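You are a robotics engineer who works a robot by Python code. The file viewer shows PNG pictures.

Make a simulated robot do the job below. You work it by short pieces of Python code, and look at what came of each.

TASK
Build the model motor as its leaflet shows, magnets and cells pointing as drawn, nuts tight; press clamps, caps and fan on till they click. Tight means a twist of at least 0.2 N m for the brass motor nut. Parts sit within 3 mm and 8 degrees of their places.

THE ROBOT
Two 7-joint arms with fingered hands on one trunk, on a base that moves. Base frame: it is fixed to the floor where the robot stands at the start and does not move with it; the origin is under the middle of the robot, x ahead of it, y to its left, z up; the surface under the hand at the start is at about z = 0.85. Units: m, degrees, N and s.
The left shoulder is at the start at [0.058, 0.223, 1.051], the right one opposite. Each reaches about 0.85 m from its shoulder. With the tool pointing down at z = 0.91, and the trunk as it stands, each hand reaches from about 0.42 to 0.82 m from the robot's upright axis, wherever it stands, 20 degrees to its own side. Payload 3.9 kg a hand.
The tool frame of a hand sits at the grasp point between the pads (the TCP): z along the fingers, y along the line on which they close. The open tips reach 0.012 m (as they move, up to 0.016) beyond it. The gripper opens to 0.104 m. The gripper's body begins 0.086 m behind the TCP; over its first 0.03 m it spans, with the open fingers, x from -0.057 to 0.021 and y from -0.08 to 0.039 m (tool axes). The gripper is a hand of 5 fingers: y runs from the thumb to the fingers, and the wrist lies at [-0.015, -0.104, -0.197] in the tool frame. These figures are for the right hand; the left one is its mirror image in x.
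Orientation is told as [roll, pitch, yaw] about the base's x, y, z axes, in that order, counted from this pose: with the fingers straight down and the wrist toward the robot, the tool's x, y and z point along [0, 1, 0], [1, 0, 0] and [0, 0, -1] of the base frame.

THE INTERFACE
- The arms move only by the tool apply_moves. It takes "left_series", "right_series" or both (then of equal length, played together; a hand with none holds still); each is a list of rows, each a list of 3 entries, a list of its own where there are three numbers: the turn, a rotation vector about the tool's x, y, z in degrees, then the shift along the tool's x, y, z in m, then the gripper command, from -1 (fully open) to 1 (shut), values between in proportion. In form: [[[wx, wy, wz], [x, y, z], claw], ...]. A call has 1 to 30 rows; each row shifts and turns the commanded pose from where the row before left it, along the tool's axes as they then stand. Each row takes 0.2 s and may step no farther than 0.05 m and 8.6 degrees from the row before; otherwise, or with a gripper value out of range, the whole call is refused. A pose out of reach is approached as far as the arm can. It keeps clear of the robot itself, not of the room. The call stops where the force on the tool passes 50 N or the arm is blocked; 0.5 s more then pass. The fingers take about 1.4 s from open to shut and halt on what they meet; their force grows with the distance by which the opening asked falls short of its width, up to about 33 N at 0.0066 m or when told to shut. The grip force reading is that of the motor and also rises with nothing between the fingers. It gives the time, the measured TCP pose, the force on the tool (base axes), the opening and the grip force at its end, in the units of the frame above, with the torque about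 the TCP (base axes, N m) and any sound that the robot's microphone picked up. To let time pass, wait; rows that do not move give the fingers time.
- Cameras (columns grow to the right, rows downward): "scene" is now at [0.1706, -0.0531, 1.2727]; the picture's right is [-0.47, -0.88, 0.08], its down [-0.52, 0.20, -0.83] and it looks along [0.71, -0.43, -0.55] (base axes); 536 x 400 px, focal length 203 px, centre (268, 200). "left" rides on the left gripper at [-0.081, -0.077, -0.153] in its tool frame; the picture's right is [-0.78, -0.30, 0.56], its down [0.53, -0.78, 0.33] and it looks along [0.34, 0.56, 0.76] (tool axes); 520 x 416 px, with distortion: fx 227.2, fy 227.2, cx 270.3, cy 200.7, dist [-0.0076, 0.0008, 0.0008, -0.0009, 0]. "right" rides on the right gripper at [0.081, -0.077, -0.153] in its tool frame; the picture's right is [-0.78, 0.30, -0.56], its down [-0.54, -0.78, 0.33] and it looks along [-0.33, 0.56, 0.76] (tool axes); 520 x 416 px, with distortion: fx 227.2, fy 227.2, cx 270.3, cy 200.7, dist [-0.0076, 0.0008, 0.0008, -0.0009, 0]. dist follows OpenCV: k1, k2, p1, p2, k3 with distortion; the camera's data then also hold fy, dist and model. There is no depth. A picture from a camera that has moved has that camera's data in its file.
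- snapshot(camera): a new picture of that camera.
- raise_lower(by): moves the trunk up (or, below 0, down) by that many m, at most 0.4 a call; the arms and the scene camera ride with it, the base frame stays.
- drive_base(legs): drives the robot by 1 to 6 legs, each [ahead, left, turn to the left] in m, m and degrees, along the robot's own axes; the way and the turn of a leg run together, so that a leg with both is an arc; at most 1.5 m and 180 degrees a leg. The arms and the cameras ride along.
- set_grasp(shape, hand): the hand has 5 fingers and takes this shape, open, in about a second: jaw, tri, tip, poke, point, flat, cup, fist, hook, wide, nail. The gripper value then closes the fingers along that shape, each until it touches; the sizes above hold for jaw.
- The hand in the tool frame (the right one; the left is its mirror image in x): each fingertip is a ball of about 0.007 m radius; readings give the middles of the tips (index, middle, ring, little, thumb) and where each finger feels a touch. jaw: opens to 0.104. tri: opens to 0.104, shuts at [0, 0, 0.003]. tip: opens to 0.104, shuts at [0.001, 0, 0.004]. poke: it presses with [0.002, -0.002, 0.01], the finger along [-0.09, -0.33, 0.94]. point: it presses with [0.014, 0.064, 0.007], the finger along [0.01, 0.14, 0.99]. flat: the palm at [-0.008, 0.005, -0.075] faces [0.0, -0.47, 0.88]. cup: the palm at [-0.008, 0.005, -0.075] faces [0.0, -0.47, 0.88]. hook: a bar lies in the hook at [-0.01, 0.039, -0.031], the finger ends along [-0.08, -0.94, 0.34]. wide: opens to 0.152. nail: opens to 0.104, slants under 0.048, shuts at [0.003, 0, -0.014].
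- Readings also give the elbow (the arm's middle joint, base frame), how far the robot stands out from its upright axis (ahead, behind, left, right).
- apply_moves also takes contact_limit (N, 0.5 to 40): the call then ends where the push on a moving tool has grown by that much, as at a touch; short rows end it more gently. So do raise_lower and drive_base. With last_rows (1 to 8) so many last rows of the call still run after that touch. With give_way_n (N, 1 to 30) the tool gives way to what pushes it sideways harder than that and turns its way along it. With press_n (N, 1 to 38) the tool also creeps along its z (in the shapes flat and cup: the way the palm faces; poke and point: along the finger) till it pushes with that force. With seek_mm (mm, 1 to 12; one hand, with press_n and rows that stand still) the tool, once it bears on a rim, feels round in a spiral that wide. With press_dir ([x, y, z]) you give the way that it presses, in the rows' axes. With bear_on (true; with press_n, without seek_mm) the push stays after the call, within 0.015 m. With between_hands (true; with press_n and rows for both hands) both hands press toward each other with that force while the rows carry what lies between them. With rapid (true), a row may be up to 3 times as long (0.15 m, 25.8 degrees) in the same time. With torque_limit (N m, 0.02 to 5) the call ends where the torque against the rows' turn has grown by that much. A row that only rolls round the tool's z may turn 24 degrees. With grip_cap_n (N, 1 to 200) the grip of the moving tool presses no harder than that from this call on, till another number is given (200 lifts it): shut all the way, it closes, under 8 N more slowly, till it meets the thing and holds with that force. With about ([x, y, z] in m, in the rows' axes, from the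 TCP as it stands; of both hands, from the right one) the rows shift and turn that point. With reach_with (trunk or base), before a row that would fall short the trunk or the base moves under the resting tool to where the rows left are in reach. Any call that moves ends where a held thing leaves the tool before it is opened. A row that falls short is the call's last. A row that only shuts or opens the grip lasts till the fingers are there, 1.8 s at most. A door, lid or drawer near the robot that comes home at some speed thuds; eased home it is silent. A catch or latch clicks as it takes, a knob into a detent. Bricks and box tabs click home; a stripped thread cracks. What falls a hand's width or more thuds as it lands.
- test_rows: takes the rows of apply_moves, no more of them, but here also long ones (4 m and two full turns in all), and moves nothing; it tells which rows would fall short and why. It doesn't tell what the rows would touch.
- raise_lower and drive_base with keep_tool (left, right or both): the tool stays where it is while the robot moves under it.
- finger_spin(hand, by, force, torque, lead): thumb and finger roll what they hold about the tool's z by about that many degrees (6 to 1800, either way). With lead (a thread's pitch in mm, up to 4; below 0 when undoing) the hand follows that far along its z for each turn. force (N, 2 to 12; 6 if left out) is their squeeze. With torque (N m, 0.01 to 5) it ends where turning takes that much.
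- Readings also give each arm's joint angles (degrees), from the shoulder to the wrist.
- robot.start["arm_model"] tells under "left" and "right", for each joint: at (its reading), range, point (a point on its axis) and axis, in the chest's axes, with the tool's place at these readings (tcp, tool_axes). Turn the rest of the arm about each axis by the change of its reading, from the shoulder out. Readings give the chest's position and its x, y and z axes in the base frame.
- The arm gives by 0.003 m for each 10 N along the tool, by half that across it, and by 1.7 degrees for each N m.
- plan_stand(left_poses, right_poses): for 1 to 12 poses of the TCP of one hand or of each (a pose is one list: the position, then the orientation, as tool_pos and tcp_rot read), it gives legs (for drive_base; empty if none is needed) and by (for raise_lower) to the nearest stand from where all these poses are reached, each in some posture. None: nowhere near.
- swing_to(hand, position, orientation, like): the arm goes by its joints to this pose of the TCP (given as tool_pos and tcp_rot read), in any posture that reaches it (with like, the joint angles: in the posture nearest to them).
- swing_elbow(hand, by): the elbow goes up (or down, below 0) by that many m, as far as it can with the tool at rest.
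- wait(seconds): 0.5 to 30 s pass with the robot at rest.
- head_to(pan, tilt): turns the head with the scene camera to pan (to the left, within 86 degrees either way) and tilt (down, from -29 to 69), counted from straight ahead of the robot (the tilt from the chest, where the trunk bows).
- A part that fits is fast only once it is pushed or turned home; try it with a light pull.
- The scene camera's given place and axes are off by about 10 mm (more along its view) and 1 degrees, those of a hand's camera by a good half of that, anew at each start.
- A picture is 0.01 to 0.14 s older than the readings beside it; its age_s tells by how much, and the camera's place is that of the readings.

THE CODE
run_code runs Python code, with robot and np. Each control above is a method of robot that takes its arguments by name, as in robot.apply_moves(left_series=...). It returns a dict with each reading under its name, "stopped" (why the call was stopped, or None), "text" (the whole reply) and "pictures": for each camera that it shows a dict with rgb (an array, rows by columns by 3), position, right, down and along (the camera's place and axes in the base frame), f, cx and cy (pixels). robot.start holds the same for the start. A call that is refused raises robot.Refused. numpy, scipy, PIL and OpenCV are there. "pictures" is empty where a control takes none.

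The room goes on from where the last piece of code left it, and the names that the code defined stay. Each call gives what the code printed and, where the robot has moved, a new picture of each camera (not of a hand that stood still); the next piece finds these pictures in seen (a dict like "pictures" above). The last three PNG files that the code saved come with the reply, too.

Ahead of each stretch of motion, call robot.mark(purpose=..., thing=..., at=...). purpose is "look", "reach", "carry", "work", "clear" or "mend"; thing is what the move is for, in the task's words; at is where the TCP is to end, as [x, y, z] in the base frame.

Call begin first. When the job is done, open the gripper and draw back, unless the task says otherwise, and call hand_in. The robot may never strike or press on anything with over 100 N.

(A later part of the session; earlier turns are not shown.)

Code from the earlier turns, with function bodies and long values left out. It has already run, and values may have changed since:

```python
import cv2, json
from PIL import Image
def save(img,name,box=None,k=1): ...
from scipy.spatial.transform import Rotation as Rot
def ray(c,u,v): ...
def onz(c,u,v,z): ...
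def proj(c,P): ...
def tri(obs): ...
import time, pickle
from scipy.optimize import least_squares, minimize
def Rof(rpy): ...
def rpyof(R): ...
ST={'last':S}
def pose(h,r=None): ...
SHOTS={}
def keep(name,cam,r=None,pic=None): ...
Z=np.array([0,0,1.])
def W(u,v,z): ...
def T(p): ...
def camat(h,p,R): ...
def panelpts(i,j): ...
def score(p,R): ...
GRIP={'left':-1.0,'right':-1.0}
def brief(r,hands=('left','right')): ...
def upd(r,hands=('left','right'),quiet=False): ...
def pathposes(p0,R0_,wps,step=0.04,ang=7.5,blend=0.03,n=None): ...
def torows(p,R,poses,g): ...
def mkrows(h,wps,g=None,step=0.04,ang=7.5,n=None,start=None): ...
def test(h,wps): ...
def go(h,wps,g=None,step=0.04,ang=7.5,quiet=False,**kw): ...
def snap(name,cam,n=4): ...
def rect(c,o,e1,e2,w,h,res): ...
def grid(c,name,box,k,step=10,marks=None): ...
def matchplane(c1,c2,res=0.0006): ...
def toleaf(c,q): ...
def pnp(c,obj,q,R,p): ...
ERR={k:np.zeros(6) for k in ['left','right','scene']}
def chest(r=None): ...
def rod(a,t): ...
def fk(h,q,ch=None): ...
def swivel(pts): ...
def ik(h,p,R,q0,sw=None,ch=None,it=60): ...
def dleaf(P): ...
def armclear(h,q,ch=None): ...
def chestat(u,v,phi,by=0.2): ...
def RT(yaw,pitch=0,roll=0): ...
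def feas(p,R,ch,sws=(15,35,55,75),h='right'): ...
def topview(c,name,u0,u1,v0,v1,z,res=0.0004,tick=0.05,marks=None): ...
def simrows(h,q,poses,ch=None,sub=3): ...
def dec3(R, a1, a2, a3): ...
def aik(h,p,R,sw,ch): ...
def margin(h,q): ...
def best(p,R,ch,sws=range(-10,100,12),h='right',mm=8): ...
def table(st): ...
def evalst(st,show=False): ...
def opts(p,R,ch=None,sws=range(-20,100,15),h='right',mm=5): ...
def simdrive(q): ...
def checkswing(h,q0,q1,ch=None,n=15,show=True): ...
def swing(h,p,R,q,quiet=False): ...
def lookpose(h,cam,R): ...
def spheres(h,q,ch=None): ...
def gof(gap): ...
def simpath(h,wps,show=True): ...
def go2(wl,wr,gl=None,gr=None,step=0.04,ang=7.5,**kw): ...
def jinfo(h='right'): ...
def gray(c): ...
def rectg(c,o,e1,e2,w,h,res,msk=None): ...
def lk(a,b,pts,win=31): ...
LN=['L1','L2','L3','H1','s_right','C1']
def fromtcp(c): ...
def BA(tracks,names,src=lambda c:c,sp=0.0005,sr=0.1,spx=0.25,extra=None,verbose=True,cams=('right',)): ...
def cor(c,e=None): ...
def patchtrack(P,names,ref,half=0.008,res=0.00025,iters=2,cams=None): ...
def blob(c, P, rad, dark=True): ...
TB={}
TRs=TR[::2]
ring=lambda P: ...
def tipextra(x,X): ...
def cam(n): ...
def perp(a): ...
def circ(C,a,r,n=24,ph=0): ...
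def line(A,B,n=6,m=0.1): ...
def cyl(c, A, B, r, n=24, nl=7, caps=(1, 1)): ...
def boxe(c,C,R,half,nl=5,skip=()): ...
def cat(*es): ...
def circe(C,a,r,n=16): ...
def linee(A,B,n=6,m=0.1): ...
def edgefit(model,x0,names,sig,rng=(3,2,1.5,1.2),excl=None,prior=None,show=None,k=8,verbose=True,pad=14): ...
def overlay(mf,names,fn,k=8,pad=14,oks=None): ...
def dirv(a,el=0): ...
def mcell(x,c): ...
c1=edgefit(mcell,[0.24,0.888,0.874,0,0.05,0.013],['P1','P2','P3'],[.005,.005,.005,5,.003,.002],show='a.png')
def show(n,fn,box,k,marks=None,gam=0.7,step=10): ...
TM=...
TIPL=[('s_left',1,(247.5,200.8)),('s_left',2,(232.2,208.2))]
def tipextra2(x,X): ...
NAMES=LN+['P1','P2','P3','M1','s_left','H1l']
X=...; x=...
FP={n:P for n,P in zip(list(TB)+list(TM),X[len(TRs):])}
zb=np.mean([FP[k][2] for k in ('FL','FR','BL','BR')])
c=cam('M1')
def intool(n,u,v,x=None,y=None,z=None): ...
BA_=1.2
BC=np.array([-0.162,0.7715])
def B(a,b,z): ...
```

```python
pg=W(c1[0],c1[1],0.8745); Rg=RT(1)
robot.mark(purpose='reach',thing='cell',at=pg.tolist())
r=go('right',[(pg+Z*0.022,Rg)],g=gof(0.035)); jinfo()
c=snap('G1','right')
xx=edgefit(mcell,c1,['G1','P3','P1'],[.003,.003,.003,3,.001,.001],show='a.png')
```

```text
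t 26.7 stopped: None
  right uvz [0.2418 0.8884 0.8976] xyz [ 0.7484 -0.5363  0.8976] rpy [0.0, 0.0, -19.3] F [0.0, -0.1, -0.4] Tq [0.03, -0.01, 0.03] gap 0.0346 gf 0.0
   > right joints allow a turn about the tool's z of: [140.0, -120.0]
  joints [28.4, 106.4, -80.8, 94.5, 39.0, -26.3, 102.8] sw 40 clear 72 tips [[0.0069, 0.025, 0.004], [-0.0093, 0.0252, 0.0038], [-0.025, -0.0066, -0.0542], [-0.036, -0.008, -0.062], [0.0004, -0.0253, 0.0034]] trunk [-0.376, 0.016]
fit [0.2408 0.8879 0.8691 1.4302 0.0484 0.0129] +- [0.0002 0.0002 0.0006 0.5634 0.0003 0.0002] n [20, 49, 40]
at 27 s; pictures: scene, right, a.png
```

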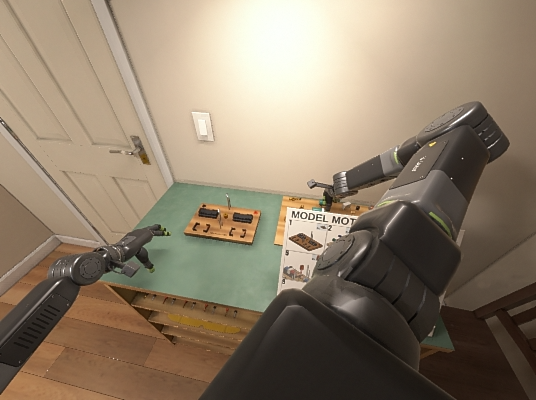

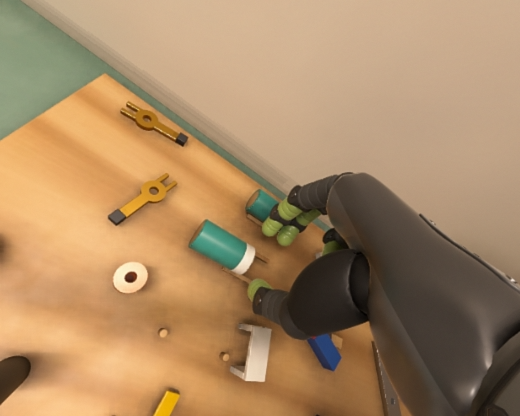

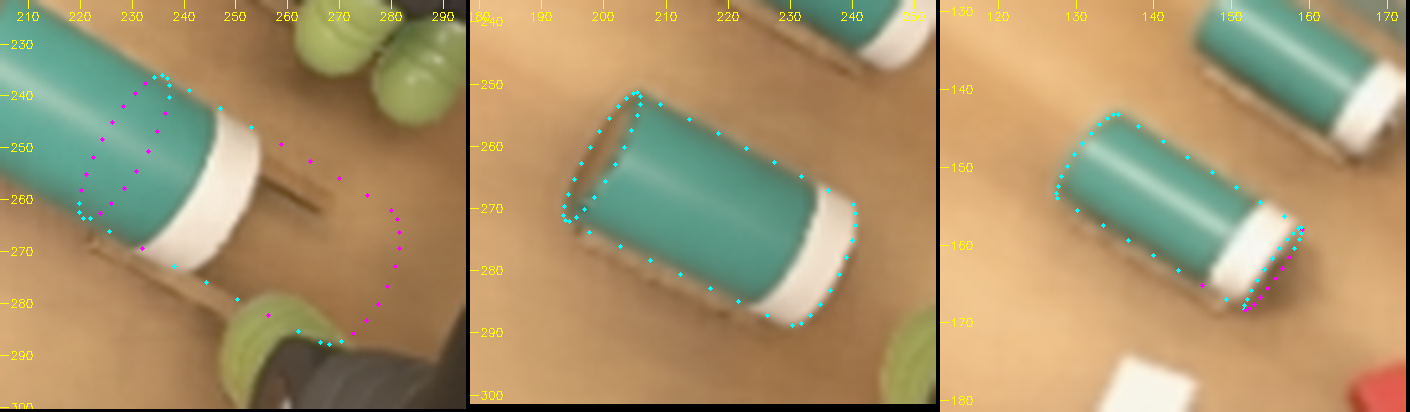

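```python
a=topview(SHOTS['P3'],None,0.06,0.40,0.78,0.99,0.866,0.0003); b=topview(SHOTS['G1'],None,0.06,0.40,0.78,0.99,0.866,0.0003)
Image.fromarray(np.vstack([a,b])).save('a.png'); print(ST['last']['text'])
```

```text
clock: 26.7
left_tool_pos: [0.6077, 0.0842, 0.9305]
left_tcp_rot: [-6.0, -18.0, -18.1]
left_ft_force: [0.3, -0.1, 0.6]
left_wrist_torque: [0.01, -0.01, 0.02]
left_finger_gap: 0.1038
left_gripper_force: 0.1
left_shape: jaw
left_fingertips: [[-0.0064, 0.0587, 0.0026], [0.0117, 0.059, 0.0044], [0.0283, 0.0602, 0.0], [0.0433, 0.0567, -0.0187], [0.0006, -0.0583, 0.0018]]
left_joint angles: [62.2, 6.7, -76.8, 64.6, 77.6, -32.4, -13.2]
left_elbow: [0.168, 0.2238, 1.1132]
right_tool_pos: [0.7484, -0.5363, 0.8976]
right_tcp_rot: [0.0, 0.0, -19.3]
right_ft_force: [0.0, -0.1, -0.4]
right_wrist_torque: [0.03, -0.01, 0.03]
right_finger_gap: 0.0346
right_gripper_force: 0.0
right_shape: tri
right_fingertips: [[0.0069, 0.025, 0.004], [-0.0093, 0.0252, 0.0038], [-0.025, -0.0066, -0.0542], [-0.036, -0.008, -0.062], [0.0004, -0.0253, 0.0034]]
right_joint angles: [28.4, 106.4, -80.8, 94.5, 39.0, -26.3, 102.8]
right_elbow: [0.4568, -0.5754, 1.3288]
right joints allow a turn about the tool's z of: [140.0, -120.0]
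trunk travel left (down, up): [-0.376, 0.016]
robot x, y, heading: [0.1114, -0.1617, 42.2]
stands out: [0.608, 0.314, 0.313, 0.773]
chest position: [0.0878, -0.182, 1.262]
chest axes: [[0.7391, 0.6736, -0.0018], [-0.6736, 0.7391, 0.0028], [0.0032, -0.0009, 1.0]]
head pan, tilt: [-51.9, 42.0]
at 27 s; pictures: a.png
```

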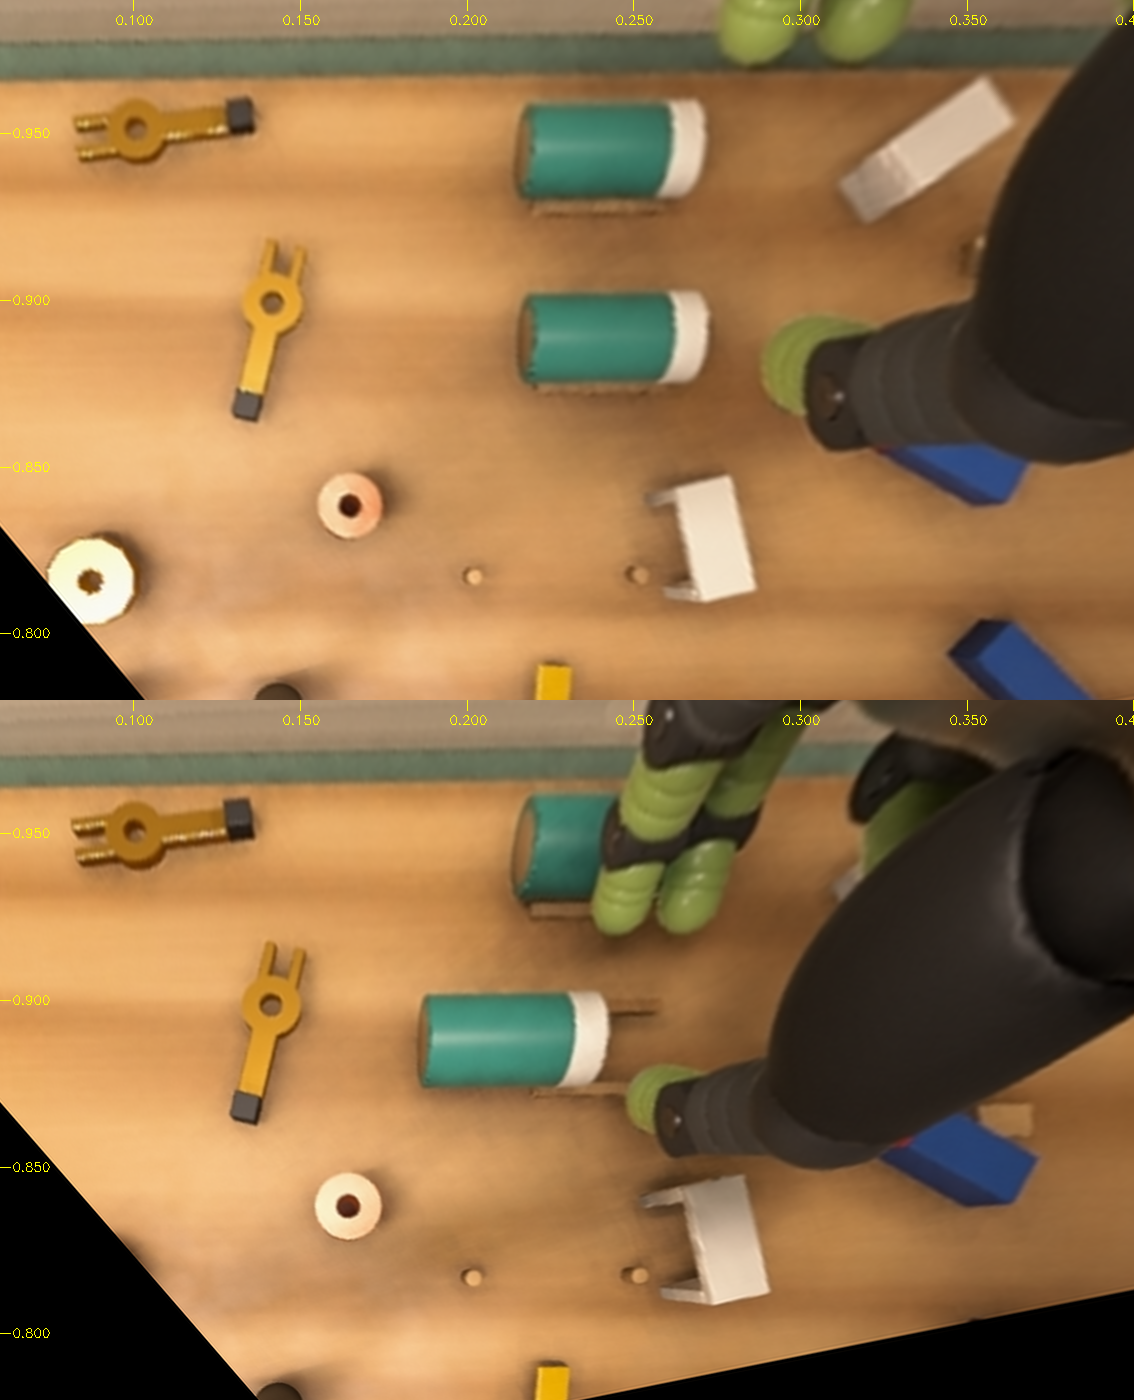

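```python
c=snap('G1b','right')
print(np.abs(SHOTS['G1b']['rgb']-SHOTS['G1']['rgb'])[215:280,185:260].mean())
c1=edgefit(mcell,[0.2115,0.8875,0.8695,1,0.0485,0.0128],['G1b'],[.004,.002,.0003,3,.0003,.0002],show='a.png')
```

```text
2.4139316
fit [0.2107 0.8865 0.8696 0.7557 0.0488 0.0128] +- [0.0002 0.0002 0.0006 0.532  0.0003 0.0001] n [49]
at 27 s; pictures: a.png
```

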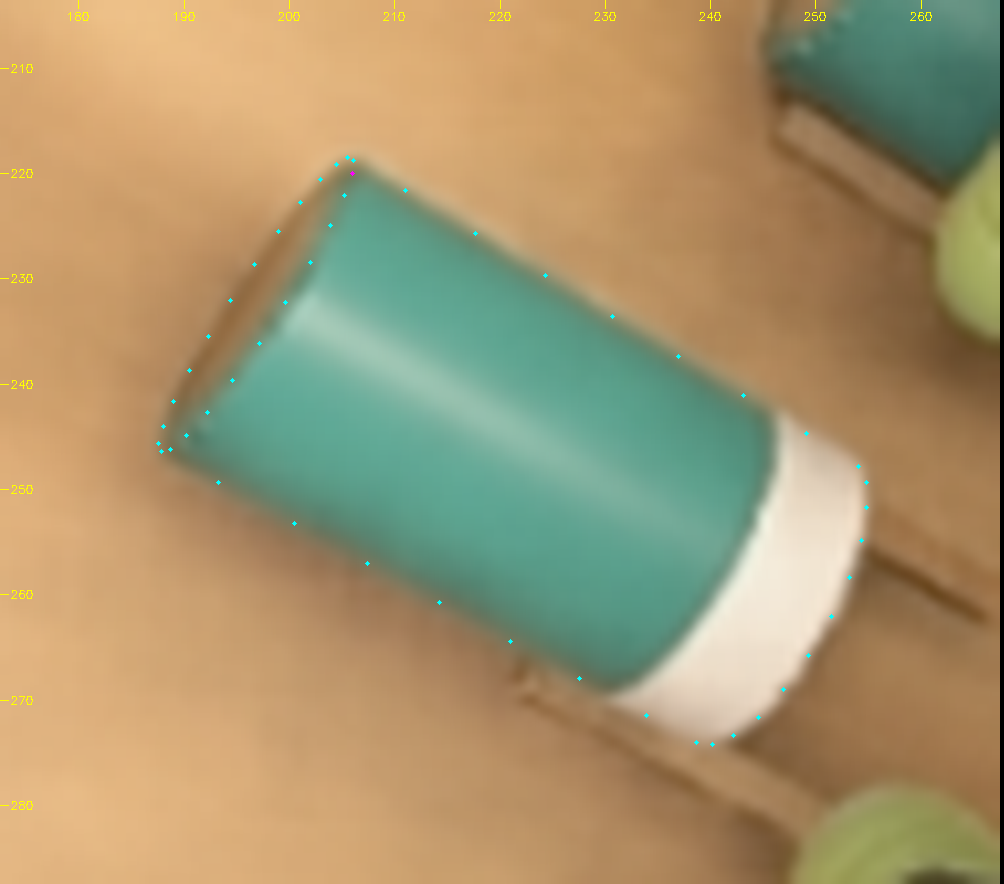

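```python
pg=W(c1[0]+0.0003,c1[1]+0.0003,0.8742); Rg=RT(1)
robot.mark(purpose='reach',thing='cell',at=pg.tolist())
r=go('right',[(pg+Z*0.012,Rg),(pg,Rg)],step=0.012); jinfo()
c=snap('G2','right')
xx=edgefit(mcell,c1,['G2'],[.003,.002,.0003,3,.0003,.0002],show='a.png')
```

```text
t 28.2 stopped: None
  right uvz [0.2112 0.8873 0.8743] xyz [ 0.758  -0.5072  0.8743] rpy [-0.1, 0.0, -19.3] F [-0.4, 0.3, 0.7] Tq [-0.06, -0.05, 0.03] gap 0.035 gf 0.1
   > right_touch: [-, [-0.0091, 0.0463, -0.0038], -, -, -]
   > right joints allow a turn about the tool's z of: [140.0, -120.0]
  joints [28.8, 100.9, -78.8, 93.2, 37.1, -31.0, 103.8] sw 44 clear 62 tips [[0.0069, 0.025, 0.004], [-0.0093, 0.0252, 0.0038], [-0.025, -0.0066, -0.0542], [-0.036, -0.008, -0.062], [0.0004, -0.0253, 0.0034]] trunk [-0.376, 0.016]
fit [ 0.2121  0.8868  0.8696 -0.068   0.0489  0.0128] +- [0.0003 0.0003 0.0006 0.5254 0.0003 0.0002] n [49]
at 28 s; pictures: scene, right, a.png
```

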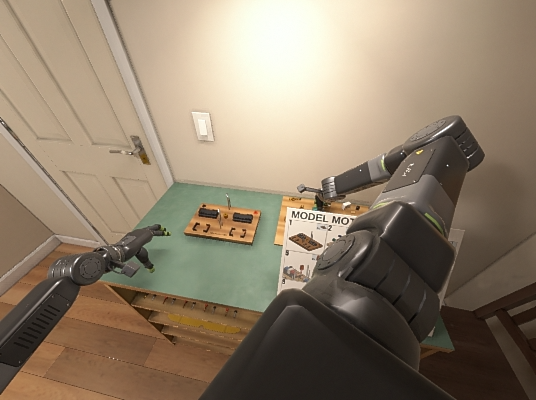

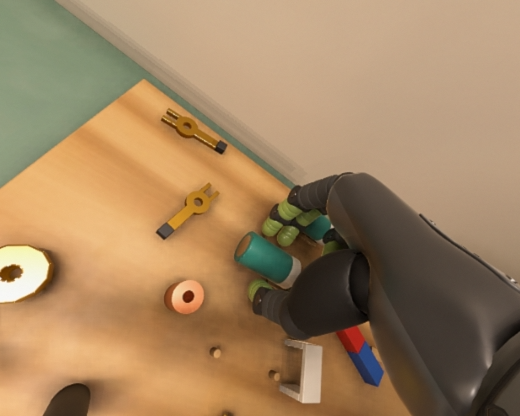

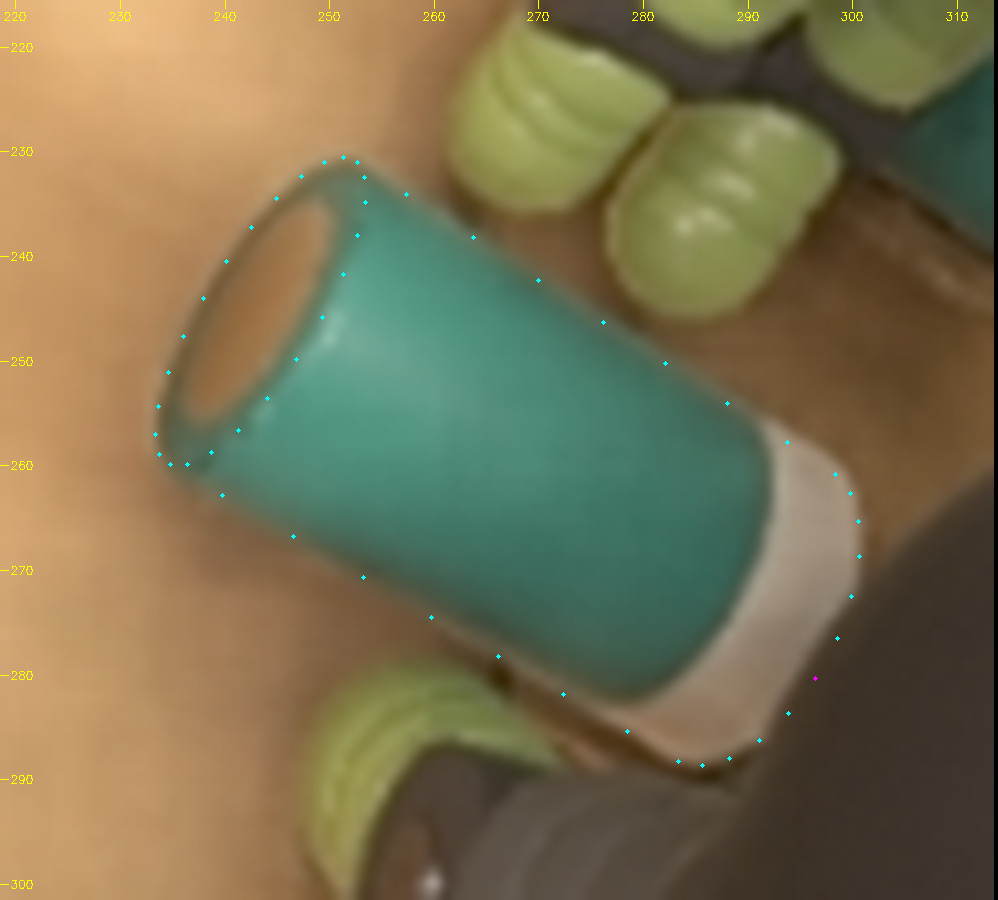

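```python
def grip(h,g,cap=None,n=1,**kw):
    GRIP[h]=g
    if cap is not None: kw['grip_cap_n']=cap
    r=upd(robot.apply_moves(**{h+'_series':[[[0,0,0],[0,0,0],float(g)]]*n},**kw),(h,)); print('  tips',r[h+'_fingertips']); return r
robot.mark(purpose='reach',thing='cell',at=pg.tolist())
r=grip('right',1.0,10)
c=snap('G3','right')
```

```text
t 29.8 stopped: None
  right uvz [0.2111 0.8875 0.874 ] xyz [ 0.7583 -0.5072  0.874 ] rpy [-0.1, 0.0, -19.3] F [1.3, 0.3, -0.2] Tq [0.02, 0.01, -0.01] gap 0.0211 gf 10.1
   > left_mean force: [-0.19, -0.09, -0.06]
   > right_mean force: [0.2, -0.09, 0.17]
   > right_touch: [[0.0091, 0.0108, 0.0042], [-0.0083, 0.0116, 0.0036], -, -, [-0.0006, -0.0139, 0.0027]]
   > right joints allow a turn about the tool's z of: [140.0, -120.0]
  tips [[0.0096, 0.0158, 0.0039], [-0.0092, 0.0157, 0.0037], [-0.025, -0.0069, -0.0617], [-0.0361, -0.0073, -0.0666], [-0.0002, -0.0192, 0.003]]
at 30 s; pictures: scene, right
```

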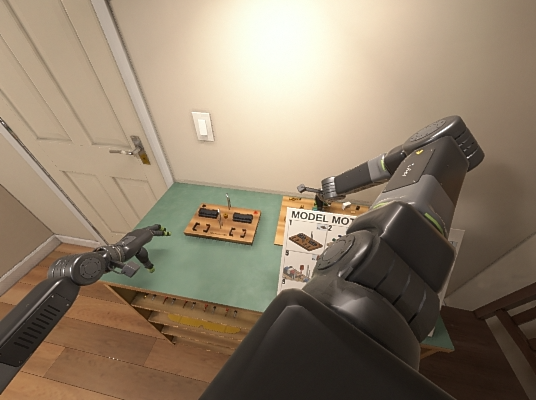

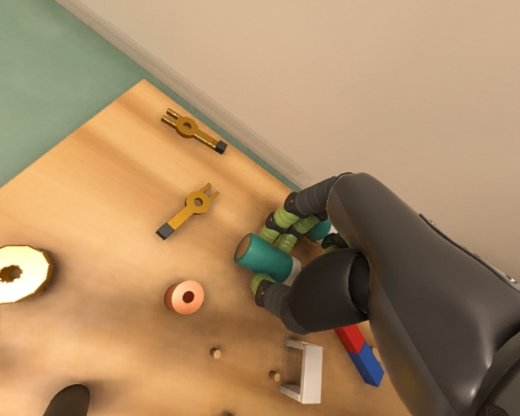

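```python
def pick_q(p,R,sw,near,h='right',mm=3):
    qs=[q for q in aik(h,p,R,sw,chest()) if margin(h,q)>mm]
    return min(qs,key=lambda q:np.abs(q-np.array(near)).max()) if qs else None
def qnow(h='right'): return np.array(ST['last'][h+'_joint angles'],float)
robot.mark(purpose='carry',thing='cell',at=B(-0.075,-0.074,0.89).tolist())
r=go('right',[(W(0.205,0.885,0.975),RT(1))]); jinfo()
pT=B(-0.075,-0.074,0.985); RTg=RT(BA_)
for sw in (52,60):
    q=pick_q(pT,RTg,sw,[100,35,-130,80,70,-70,120]); print(q); o=checkswing('right',qnow(),q,n=11)
c=snap('G4','right')
```

```text
t 31.2 stopped: None
  right uvz [0.2041 0.8845 0.9769] xyz [ 0.7579 -0.4996  0.9769] rpy [-0.1, 0.0, -19.3] F [-0.2, -0.6, -1.0] Tq [-0.02, 0.02, 0.02] gap 0.0188 gf 10.1
   > right_touch: [[0.0089, 0.0118, 0.0049], [-0.0091, 0.0112, 0.0035], -, -, [0.0008, -0.0139, 0.0027]]
   > right joints allow a turn about the tool's z of: [150.0, -20.0]
  joints [27.8, 113.4, -68.3, 101.8, 55.3, -35.2, 88.2] sw 48 clear 107 tips [[0.0096, 0.0158, 0.0039], [-0.0092, 0.0157, 0.0037], [-0.0245, -0.0051, -0.0645], [-0.0374, -0.0063, -0.0699], [-0.0002, -0.0192, 0.003]] trunk [-0.376, 0.016]
[ 108.8818   32.2247 -136.4155   85.3956   73.4627  -70.5316  119.1843]
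   u      v      z    leaf   wall   tilt  swivel
 [[ 0.205  0.884  0.978  0.107  0.054    nan 48.433]
 [ 0.174  0.857  0.924  0.079  0.081  8.009 53.573]
 [ 0.129  0.826  0.88   0.056  0.108 14.982 58.502]
 [ 0.074  0.792  0.85   0.041  0.137 20.465 63.104]
 [ 0.017  0.76   0.833  0.032  0.168 24.127 66.97 ]
 [-0.038  0.73   0.831  0.025  0.197 25.697 69.511]
 [-0.089  0.706  0.84   0.021  0.222 24.999 70.193]
 [-0.133  0.691  0.859  0.04   0.239 21.975 68.719]
 [-0.173  0.684  0.89   0.078  0.249 16.682 65.068]
 [-0.206  0.686  0.931  0.12   0.25   9.275 59.41 ]
 [-0.235  0.696  0.985  0.157  0.241    nan 52.013]]
[ 104.2144   35.7216 -127.7358   85.3956   68.3279  -75.8469  117.2613]
   u      v      z    leaf   wall   tilt  swivel
 [[ 0.205  0.884  0.978  0.107  0.054    nan 48.433]
 [ 0.176  0.861  0.929  0.081  0.078  6.951 53.706]
 [ 0.133  0.834  0.888  0.06   0.1   13.035 58.815]
 [ 0.082  0.806  0.859  0.046  0.125 17.849 63.659]
 [ 0.028  0.777  0.844  0.037  0.152 21.103 67.902]
 [-0.027  0.751  0.84   0.03   0.178 22.554 71.051]
 [-0.078  0.728  0.849  0.025  0.201 22.031 72.629]
 [-0.125  0.71   0.867  0.037  0.221 19.456 72.329]
 [-0.167  0.699  0.896  0.068  0.235 14.844 70.059]
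 [-0.204  0.695  0.935  0.104  0.243  8.295 65.895]
 [-0.235  0.696  0.985  0.138  0.241    nan 60.012]]
at 31 s; pictures: scene, right
```

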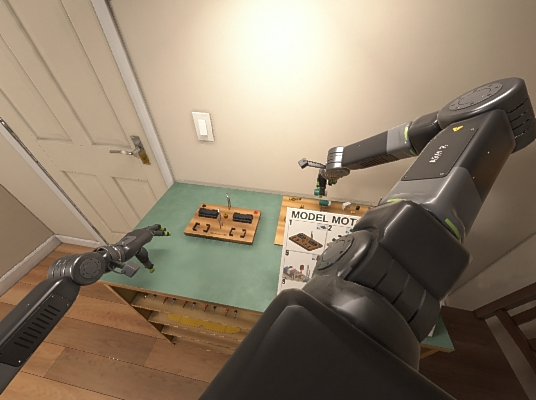

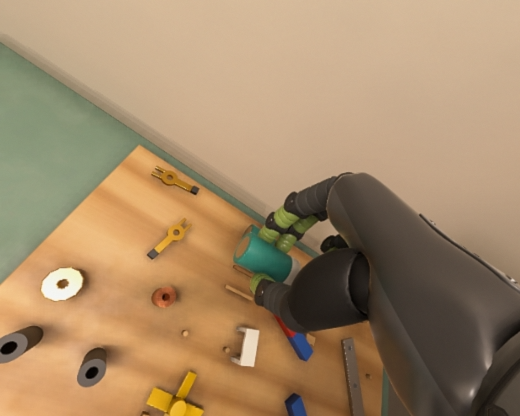

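```python
def simfrom(h,q,wps,show=True,every=2):
    q=np.array(q,float); p,R,_,_=fk(h,q); ps=pathposes(p,R,wps); qs,e=simrows(h,q,ps)
    if show:
        for qq,(pp,RR) in list(zip(qs,ps))[::-1][::every][::-1]: print('  ',T(pp),qq.round(),'sw %.0f clear %.0f'%(swivel(fk(h,qq)[2]),1000*armclear(h,qq)))
    print('   err',round(e,4),'min clear %.0f'%(1000*min(armclear(h,qq) for qq in qs)),'min margin %.0f'%min(margin(h,qq) for qq in qs),'end',qs[-1].round(),'sw %.0f'%swivel(fk(h,qs[-1])[2]))
    return qs
qs=simfrom('right',qnow(),[(W(0.0,0.86,1.02),RT(1)),(B(-0.075,-0.074,1.02),RT(1)),(B(-0.075,-0.074,0.89),RT(1))])
```

```text
[0.1517 0.8775 0.9892] [ 28. 109. -59. 103.  56. -46.  88.] sw 57 clear 107
   [0.0783 0.8691 1.0041] [ 29.  98. -47. 103.  54. -63.  85.] sw 73 clear 106
   [0.0049 0.8606 1.019 ] [ 36.  82. -38.  99.  47. -81.  79.] sw 94 clear 55
   [-0.0577  0.8198  1.02  ] [ 43.  69. -39. 100.  39. -93.  81.] sw 105 clear 17
   [-0.1195  0.7767  1.02  ] [  50.   57.  -43.   98.   33. -102.   83.] sw 113 clear -7
   [-0.1813  0.7336  1.02  ] [  56.   46.  -47.   94.   28. -108.   85.] sw 118 clear -23
   [-0.2354  0.6959  1.0106] [  59.   36.  -51.   86.   24. -109.   88.] sw 121 clear -30
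   [-0.2354  0.6959  0.9352] [  53.   35.  -53.   82.   21. -100.   91.] sw 119 clear -46
   [-0.2354  0.6959  0.89  ] [ 50.  33. -55.  78.  19. -95.  93.] sw 119 clear -48
   err 0.0001 min clear -48 min margin 6 end [ 50.  33. -55.  78.  19. -95.  93.] sw 119
at 31 s; pictures: none, as the robot has not moved
```

```python
def fastsim(h,q,wps):
    q=np.array(q,float); p,R,_,_=fk(h,q); ps=pathposes(p,R,wps,0.03,7.5); cl=1; mg=999; er=0; out=[]
    for pp,RR in ps:
        q,e=ik(h,pp,RR,q,None,None,6); cl=min(cl,armclear(h,q)); mg=min(mg,margin(h,q)); er=max(er,e); out.append(q)
    return q,cl,mg,er
def viasearch(q0,vias,rest,zmin,sws=range(30,75,7),top=6,h='right'):
    out=[]
    for p,R in vias:
        for sw in sws:
            for q in aik(h,p,R,sw,chest()):
                if margin(h,q)<6 or np.abs(q-q0).max()>175: continue
                o=checkswing(h,q0,q,n=9,show=False)
                if o[:,2].min()<zmin or o[:,3].min()<0.03 or o[:,4].min()<0.015 or np.nanmax(o[:,5])>20: continue
                qe,cl,mg,er=fastsim(h,q,rest) if rest else (q,1,margin(h,q),0)
                if er>0.002: continue
                out.append((min(cl,o[:,3].min(),0.08)+0.002*min(mg,15)-0.0001*np.abs(q-q0).max(),p,R,sw,q,qe,cl,mg,o[:,2].min(),np.nanmax(o[:,5])))
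    out.sort(key=lambda a:-a[0])
    for a in out[:top]: print(T(a[1]),'yaw %.0f'%(rpyof(a[2])[2]+20.4),'sw',a[3],a[4].round(),'-> end',a[5].round(),'sw %.0f clear %.0f margin %.0f | swing zmin %.3f tilt %.0f'%(swivel(fk(h,a[5])[2]),a[6]*1000,a[7],a[8],a[9]))
    return out
import warnings; warnings.filterwarnings('ignore')
t0=time.time()
rest=[(B(-0.075,-0.074,1.01),RT(1)),(B(-0.075,-0.074,0.89),RT(1))]
vs=viasearch(qnow(),[(W(u,v,z),RT(1)) for u in (0.15,0.08,0.0) for v in (0.84,0.89) for z in (0.99,1.03)],rest,0.94); print(time.time()-t0)
```

```text
[0.15 0.84 0.99] yaw 1 sw 72 [ 66. 108. -87. 112.  49. -59.  84.] -> end [ 67.  38. -84.  78.  38. -87. 107.] sw 94 clear -8 margin 16 | swing zmin 0.978 tilt nan
[0.15 0.89 0.99] yaw 1 sw 72 [ 63. 104. -83. 100.  54. -55.  77.] -> end [ 65.  38. -81.  78.  36. -88. 106.] sw 96 clear -15 margin 15 | swing zmin 0.978 tilt nan
[0.15 0.84 1.03] yaw 1 sw 72 [ 57. 111. -74. 113.  56. -61.  81.] -> end [ 60.  37. -73.  78.  31. -91. 102.] sw 103 clear -34 margin 12 | swing zmin 0.978 tilt nan
[0.15 0.84 0.99] yaw 1 sw 65 [ 49. 109. -75. 112.  50. -54.  89.] -> end [ 58.  37. -70.  78.  29. -91. 101.] sw 105 clear -40 margin 11 | swing zmin 0.978 tilt 0
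[0.15 0.89 1.03] yaw 1 sw 72 [ 53. 107. -69. 102.  60. -57.  74.] -> end [ 58.  37. -69.  78.  29. -92. 101.] sw 106 clear -42 margin 10 | swing zmin 0.978 tilt 0
[0.15 0.89 0.99] yaw 1 sw 65 [ 43. 105. -68. 100.  56. -50.  81.] -> end [ 56.  36. -66.  78.  26. -93.  99.] sw 109 clear -46 margin 9 | swing zmin 0.978 tilt nan
4.826174259185791
at 31 s; pictures: none, as the robot has not moved
```

```python
def singvia(R,z,v,q1,h='right'):
    # pose on the line (v,z) where the upper arm can point straight sideways, with the wanted first joint
    out=[]
    f=None
    for wr in ([50,-60,80],[130,-30,-20],[-40,40,120],[90,-90,160],[-100,70,-40]):
        def res(x):
            q=np.r_[q1,90,x]; p,RR,_,_=fk(h,q); t=T(p)
            return np.r_[t[1]-v,t[2]-z,0.2*Rot.from_matrix(R@RR.T).as_rotvec()]
        s=least_squares(res,[-20-q1,100,*wr]); q=np.r_[q1,90,s.x]
        if s.cost<1e-8 and margin(h,q)>3 and not any(np.abs(q-o).max()<1 for o in out): out.append(q)
    return out
q0=qnow()
for z in (0.98,1.02):
  for v in (0.80,0.86):
    for q1 in (95,110,120):
        for q in singvia(RT(1),z,v,q1):
            if np.abs(q-q0).max()>170: continue
            o=checkswing('right',q0,q,n=9,show=False); qe,cl,mg,er=fastsim('right',q,rest)
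            print(T(fk('right',q)[0]),q.round(),'swing zmin %.3f leaf %.3f tilt %.0f'%(o[:,2].min(),o[:,3].min(),np.nanmax(o[:,5])),'-> end',qe.round(),'sw %.0f clear %.0f margin %.0f'%(swivel(fk('right',qe)[2]),cl*1000,mg))
```

```text
[0.0324 0.8    0.98  ] [  95.   90. -111.  113.   45.  -76.   96.] swing zmin 0.935 leaf 0.042 tilt 6 -> end [  82.   37. -109.   78.   52.  -78.  116.] sw 74 clear 51 margin 26
[0.0324 0.8    0.98  ] [ 110.   90. -126.  113.   45.  -76.   96.] swing zmin 0.927 leaf 0.040 tilt 7 -> end [  89.   34. -121.   78.   58.  -73.  120.] sw 64 clear 51 margin 21
[0.0324 0.8    0.98  ] [ 120.   90. -136.  113.   45.  -76.   96.] swing zmin 0.921 leaf 0.038 tilt 8 -> end [  92.   32. -128.   78.   62.  -69.  122.] sw 58 clear 52 margin 10
[0.0464 0.86   0.98  ] [  95.   90. -110.  102.   48.  -68.   86.] swing zmin 0.940 leaf 0.071 tilt 4 -> end [  82.   37. -109.   78.   51.  -78.  116.] sw 75 clear 52 margin 26
[0.0464 0.86   0.98  ] [ 110.   90. -125.  102.   48.  -68.   86.] swing zmin 0.931 leaf 0.064 tilt 6 -> end [  88.   34. -121.   78.   58.  -73.  120.] sw 64 clear 78 margin 21
[0.0464 0.86   0.98  ] [ 120.   90. -135.  102.   48.  -68.   86.] swing zmin 0.924 leaf 0.059 tilt 6 -> end [  92.   32. -128.   78.   62.  -69.  122.] sw 58 clear 80 margin 11
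[0.0242 0.8    1.02  ] [  95.   90. -103.  114.   49.  -81.   91.] swing zmin 0.953 leaf 0.061 tilt 5 -> end [  79.   38. -105.   78.   49.  -80.  115.] sw 78 clear 43 margin 24
[0.0242 0.8    1.02  ] [ 110.   90. -118.  114.   49.  -81.   91.] swing zmin 0.946 leaf 0.057 tilt 7 -> end [  87.   35. -118.   78.   56.  -75.  119.] sw 67 clear 72 margin 28
[0.0242 0.8    1.02  ] [ 120.   90. -128.  114.   49.  -81.   91.] swing zmin 0.941 leaf 0.054 tilt 8 -> end [  91.   33. -125.   78.   61.  -71.  121.] sw 61 clear 80 margin 17
[0.0377 0.86   1.02  ] [  95.   90. -103.  102.   51.  -74.   82.] swing zmin 0.958 leaf 0.082 tilt 4 -> end [  79.   38. -105.   78.   49.  -80.  115.] sw 78 clear 43 margin 24
[0.0377 0.86   1.02  ] [ 110.   90. -118.  102.   51.  -74.   82.] swing zmin 0.950 leaf 0.075 tilt 5 -> end [  87.   35. -118.   78.   56.  -75.  119.] sw 67 clear 71 margin 28
[0.0377 0.86   1.02  ] [ 120.   90. -128.  102.   51.  -74.   82.] swing zmin 0.943 leaf 0.070 tilt 6 -> end [  91.   33. -125.   78.   61.  -71.  121.] sw 61 clear 89 margin 17
at 31 s; pictures: none, as the robot has not moved
```

```python
def viaq(R,z,v,q1,q2,wr=(50,-70,80),h='right'):
    def res(x):
        q=np.r_[q1,q2,x]; p,RR,_,_=fk(h,q); t=T(p); return np.r_[t[1]-v,t[2]-z,0.2*Rot.from_matrix(R@RR.T).as_rotvec()]
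    s=least_squares(res,[-20-q1,100,*wr]); assert s.cost<1e-8; return np.r_[q1,q2,s.x]
q=viaq(RT(1),1.035,0.86,115,84); p,R,_,_=fk('right',q); print(T(p),q); o=checkswing('right',qnow(),q,n=9)
print(fastsim('right',q,rest))
if o[:,2].min()>0.94:
    r=swing('right',p,R,q); print(r['right_finger_gap']); c=snap('G5','right')
```

```text
[0.005 0.86  1.035] [ 115.       84.     -122.4713   99.4979   54.034   -75.4988   83.9132]
   u      v      z    leaf   wall   tilt  swivel
 [[ 0.205  0.884  0.978  0.107  0.054    nan 48.433]
 [ 0.195  0.876  0.962  0.094  0.062  2.311 54.628]
 [ 0.176  0.869  0.948  0.083  0.07   4.55  60.623]
 [ 0.149  0.862  0.94   0.076  0.078  6.256 66.289]
 [ 0.117  0.856  0.94   0.073  0.083  7.165 71.43 ]
 [ 0.084  0.853  0.95   0.075  0.086  7.067 75.822]
 [ 0.052  0.853  0.969  0.083  0.086  5.834 79.267]
 [ 0.025  0.855  0.998  0.089  0.083  3.434 81.652]
 [ 0.005  0.86   1.035  0.1    0.077    nan 82.971]]
(array([  88.4898,   34.3938, -121.2136,   78.0735,   58.2451,  -72.9199,  120.2104]), np.float64(0.0796142308244285), np.float64(23.891329680226377), np.float64(0.0001128958006505476))
t 35.1 stopped: None
  right uvz [0.0043 0.8601 1.0337] xyz [ 0.8047 -0.3038  1.0337] rpy [0.0, -0.2, -19.2] F [-0.5, -0.7, -0.3] Tq [0.0, -0.02, -0.01] gap 0.0188 gf 9.9
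   > right_touch: [[0.0088, 0.0118, 0.0039], [-0.0085, 0.0112, 0.0037], -, -, [0.0009, -0.014, 0.0034]]
  joints [103.8, 84.8, -110.3, 100.2, 52.8, -76.6, 83.5] asked [115.0, 84.0, -122.0, 99.0, 54.0, -75.0, 84.0] sw 85 clear 97
0.0188
at 35 s; pictures: scene, right
```

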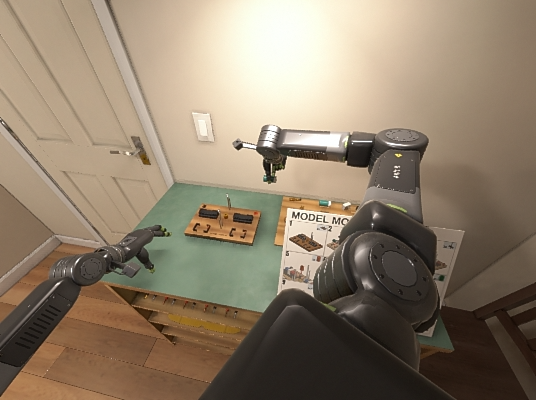

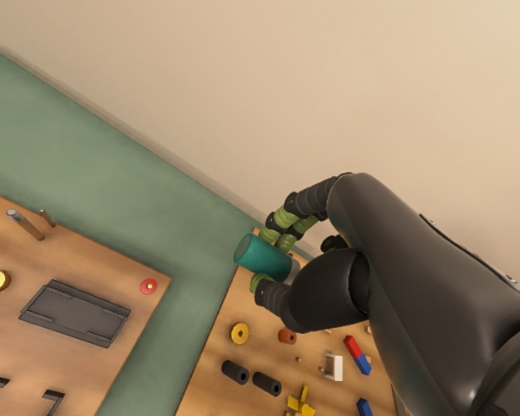

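```python
wp=[(B(-0.06,-0.06,1.015),RT(BA_)),(B(-0.075,-0.074,0.995),RT(BA_)),(B(-0.075,-0.074,0.945),RT(BA_))]
qs=simfrom('right',qnow(),wp,every=3)
robot.mark(purpose='carry',thing='cell',at=B(-0.075,-0.074,0.89).tolist())
r=go('right',wp); jinfo()
c=snap('K1','right'); c=snap('K1l','left')
```

```text
[-0.0388  0.8296  1.033 ] [ 103.   78. -111.  101.   53.  -79.   91.] sw 82 clear 103
   [-0.1293  0.7702  1.024 ] [  99.   62. -110.   98.   56.  -84.  103.] sw 79 clear 109
   [-0.2199  0.7108  1.0151] [  96.   44. -108.   88.   59.  -87.  110.] sw 77 clear 109
   [-0.2354  0.6959  0.945 ] [  89.   39. -110.   83.   56.  -82.  115.] sw 74 clear 81
   err 0.0001 min clear 81 min margin 28 end [  89.   39. -110.   83.   56.  -82.  115.] sw 74
t 38.0 stopped: None
  right uvz [-0.2367  0.6956  0.9475] xyz [ 0.7345 -0.0206  0.9475] rpy [-0.1, 0.4, -19.4] F [-0.1, -0.1, -0.4] Tq [-0.01, -0.02, 0.04] gap 0.0188 gf 10.2
   > right_touch: [[0.0094, 0.0107, 0.0036], [-0.0094, 0.011, 0.004], -, -, [0.0008, -0.0135, 0.0029]]
   > right joints allow a turn about the tool's z of: [80.0, -70.0]
  joints [93.3, 38.9, -115.1, 84.3, 59.3, -80.7, 115.7] sw 70 clear 90 tips [[0.0096, 0.0158, 0.0039], [-0.0092, 0.0157, 0.0037], [-0.0245, -0.0051, -0.0645], [-0.0374, -0.0063, -0.0699], [0.0013, -0.0197, 0.0031]] trunk [-0.376, 0.016]
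at 38 s; pictures: scene, right
```

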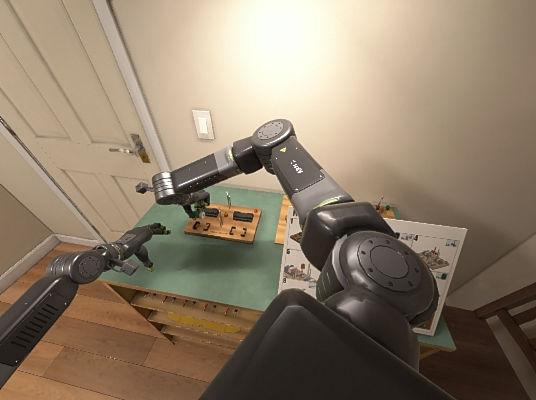

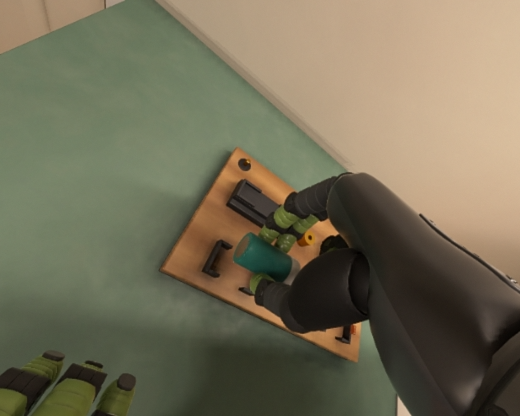

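```python
a=topview(SHOTS['K1'],None,-0.31,-0.16,0.655,0.85,0.8725,0.00022,0.02); b=topview(SHOTS['G5'],None,-0.175,-0.015,0.655,0.85,0.8725,0.00022,0.02)
Image.fromarray((255*(np.hstack([a,b])/255.)**0.65).astype(np.uint8)).save('a.png')
def inhand(n):
    s=SHOTS[n]; return s['p'],s['R']
def mcell_h(x,c):
    p,R=c['p'],c['R']; C=p+R@x[:3]; a=R@Rot.from_euler('zy',x[3:5],degrees=True).as_matrix()@np.array([-1,0,0.])
    return cyl(c,C-a*0.0244,C+a*0.0244,0.0128)
def exh(n,q,P):
    im=cv2.GaussianBlur(np.asarray(SHOTS[n]['rgb'],np.float32),(0,0),0.8); m=((im[...,1]>im[...,2]*1.55)&(im[...,1]>im[...,0]*1.03)).astype(np.uint8); m=cv2.dilate(m,np.ones((5,5),np.uint8))
    return m[np.clip(q[:,1].round().astype(int),0,415),np.clip(q[:,0].round().astype(int),0,519)]>0
xh=edgefit(mcell_h,[0,-0.0013,0.004,0,0],['G4','G5','K1'],[.003,.0005,.003,3,3],excl=exh,show='b.png')
_=show('K1l','c.png',(255,20,420,210),6)
```

```text
fit [-0.0016 -0.0002  0.0074 -0.7849 -0.6188] +- [0.0003 0.0003 0.0007 0.4791 0.4605] n [34, 37, 35]
at 38 s; pictures: a.png, b.png, c.png
```

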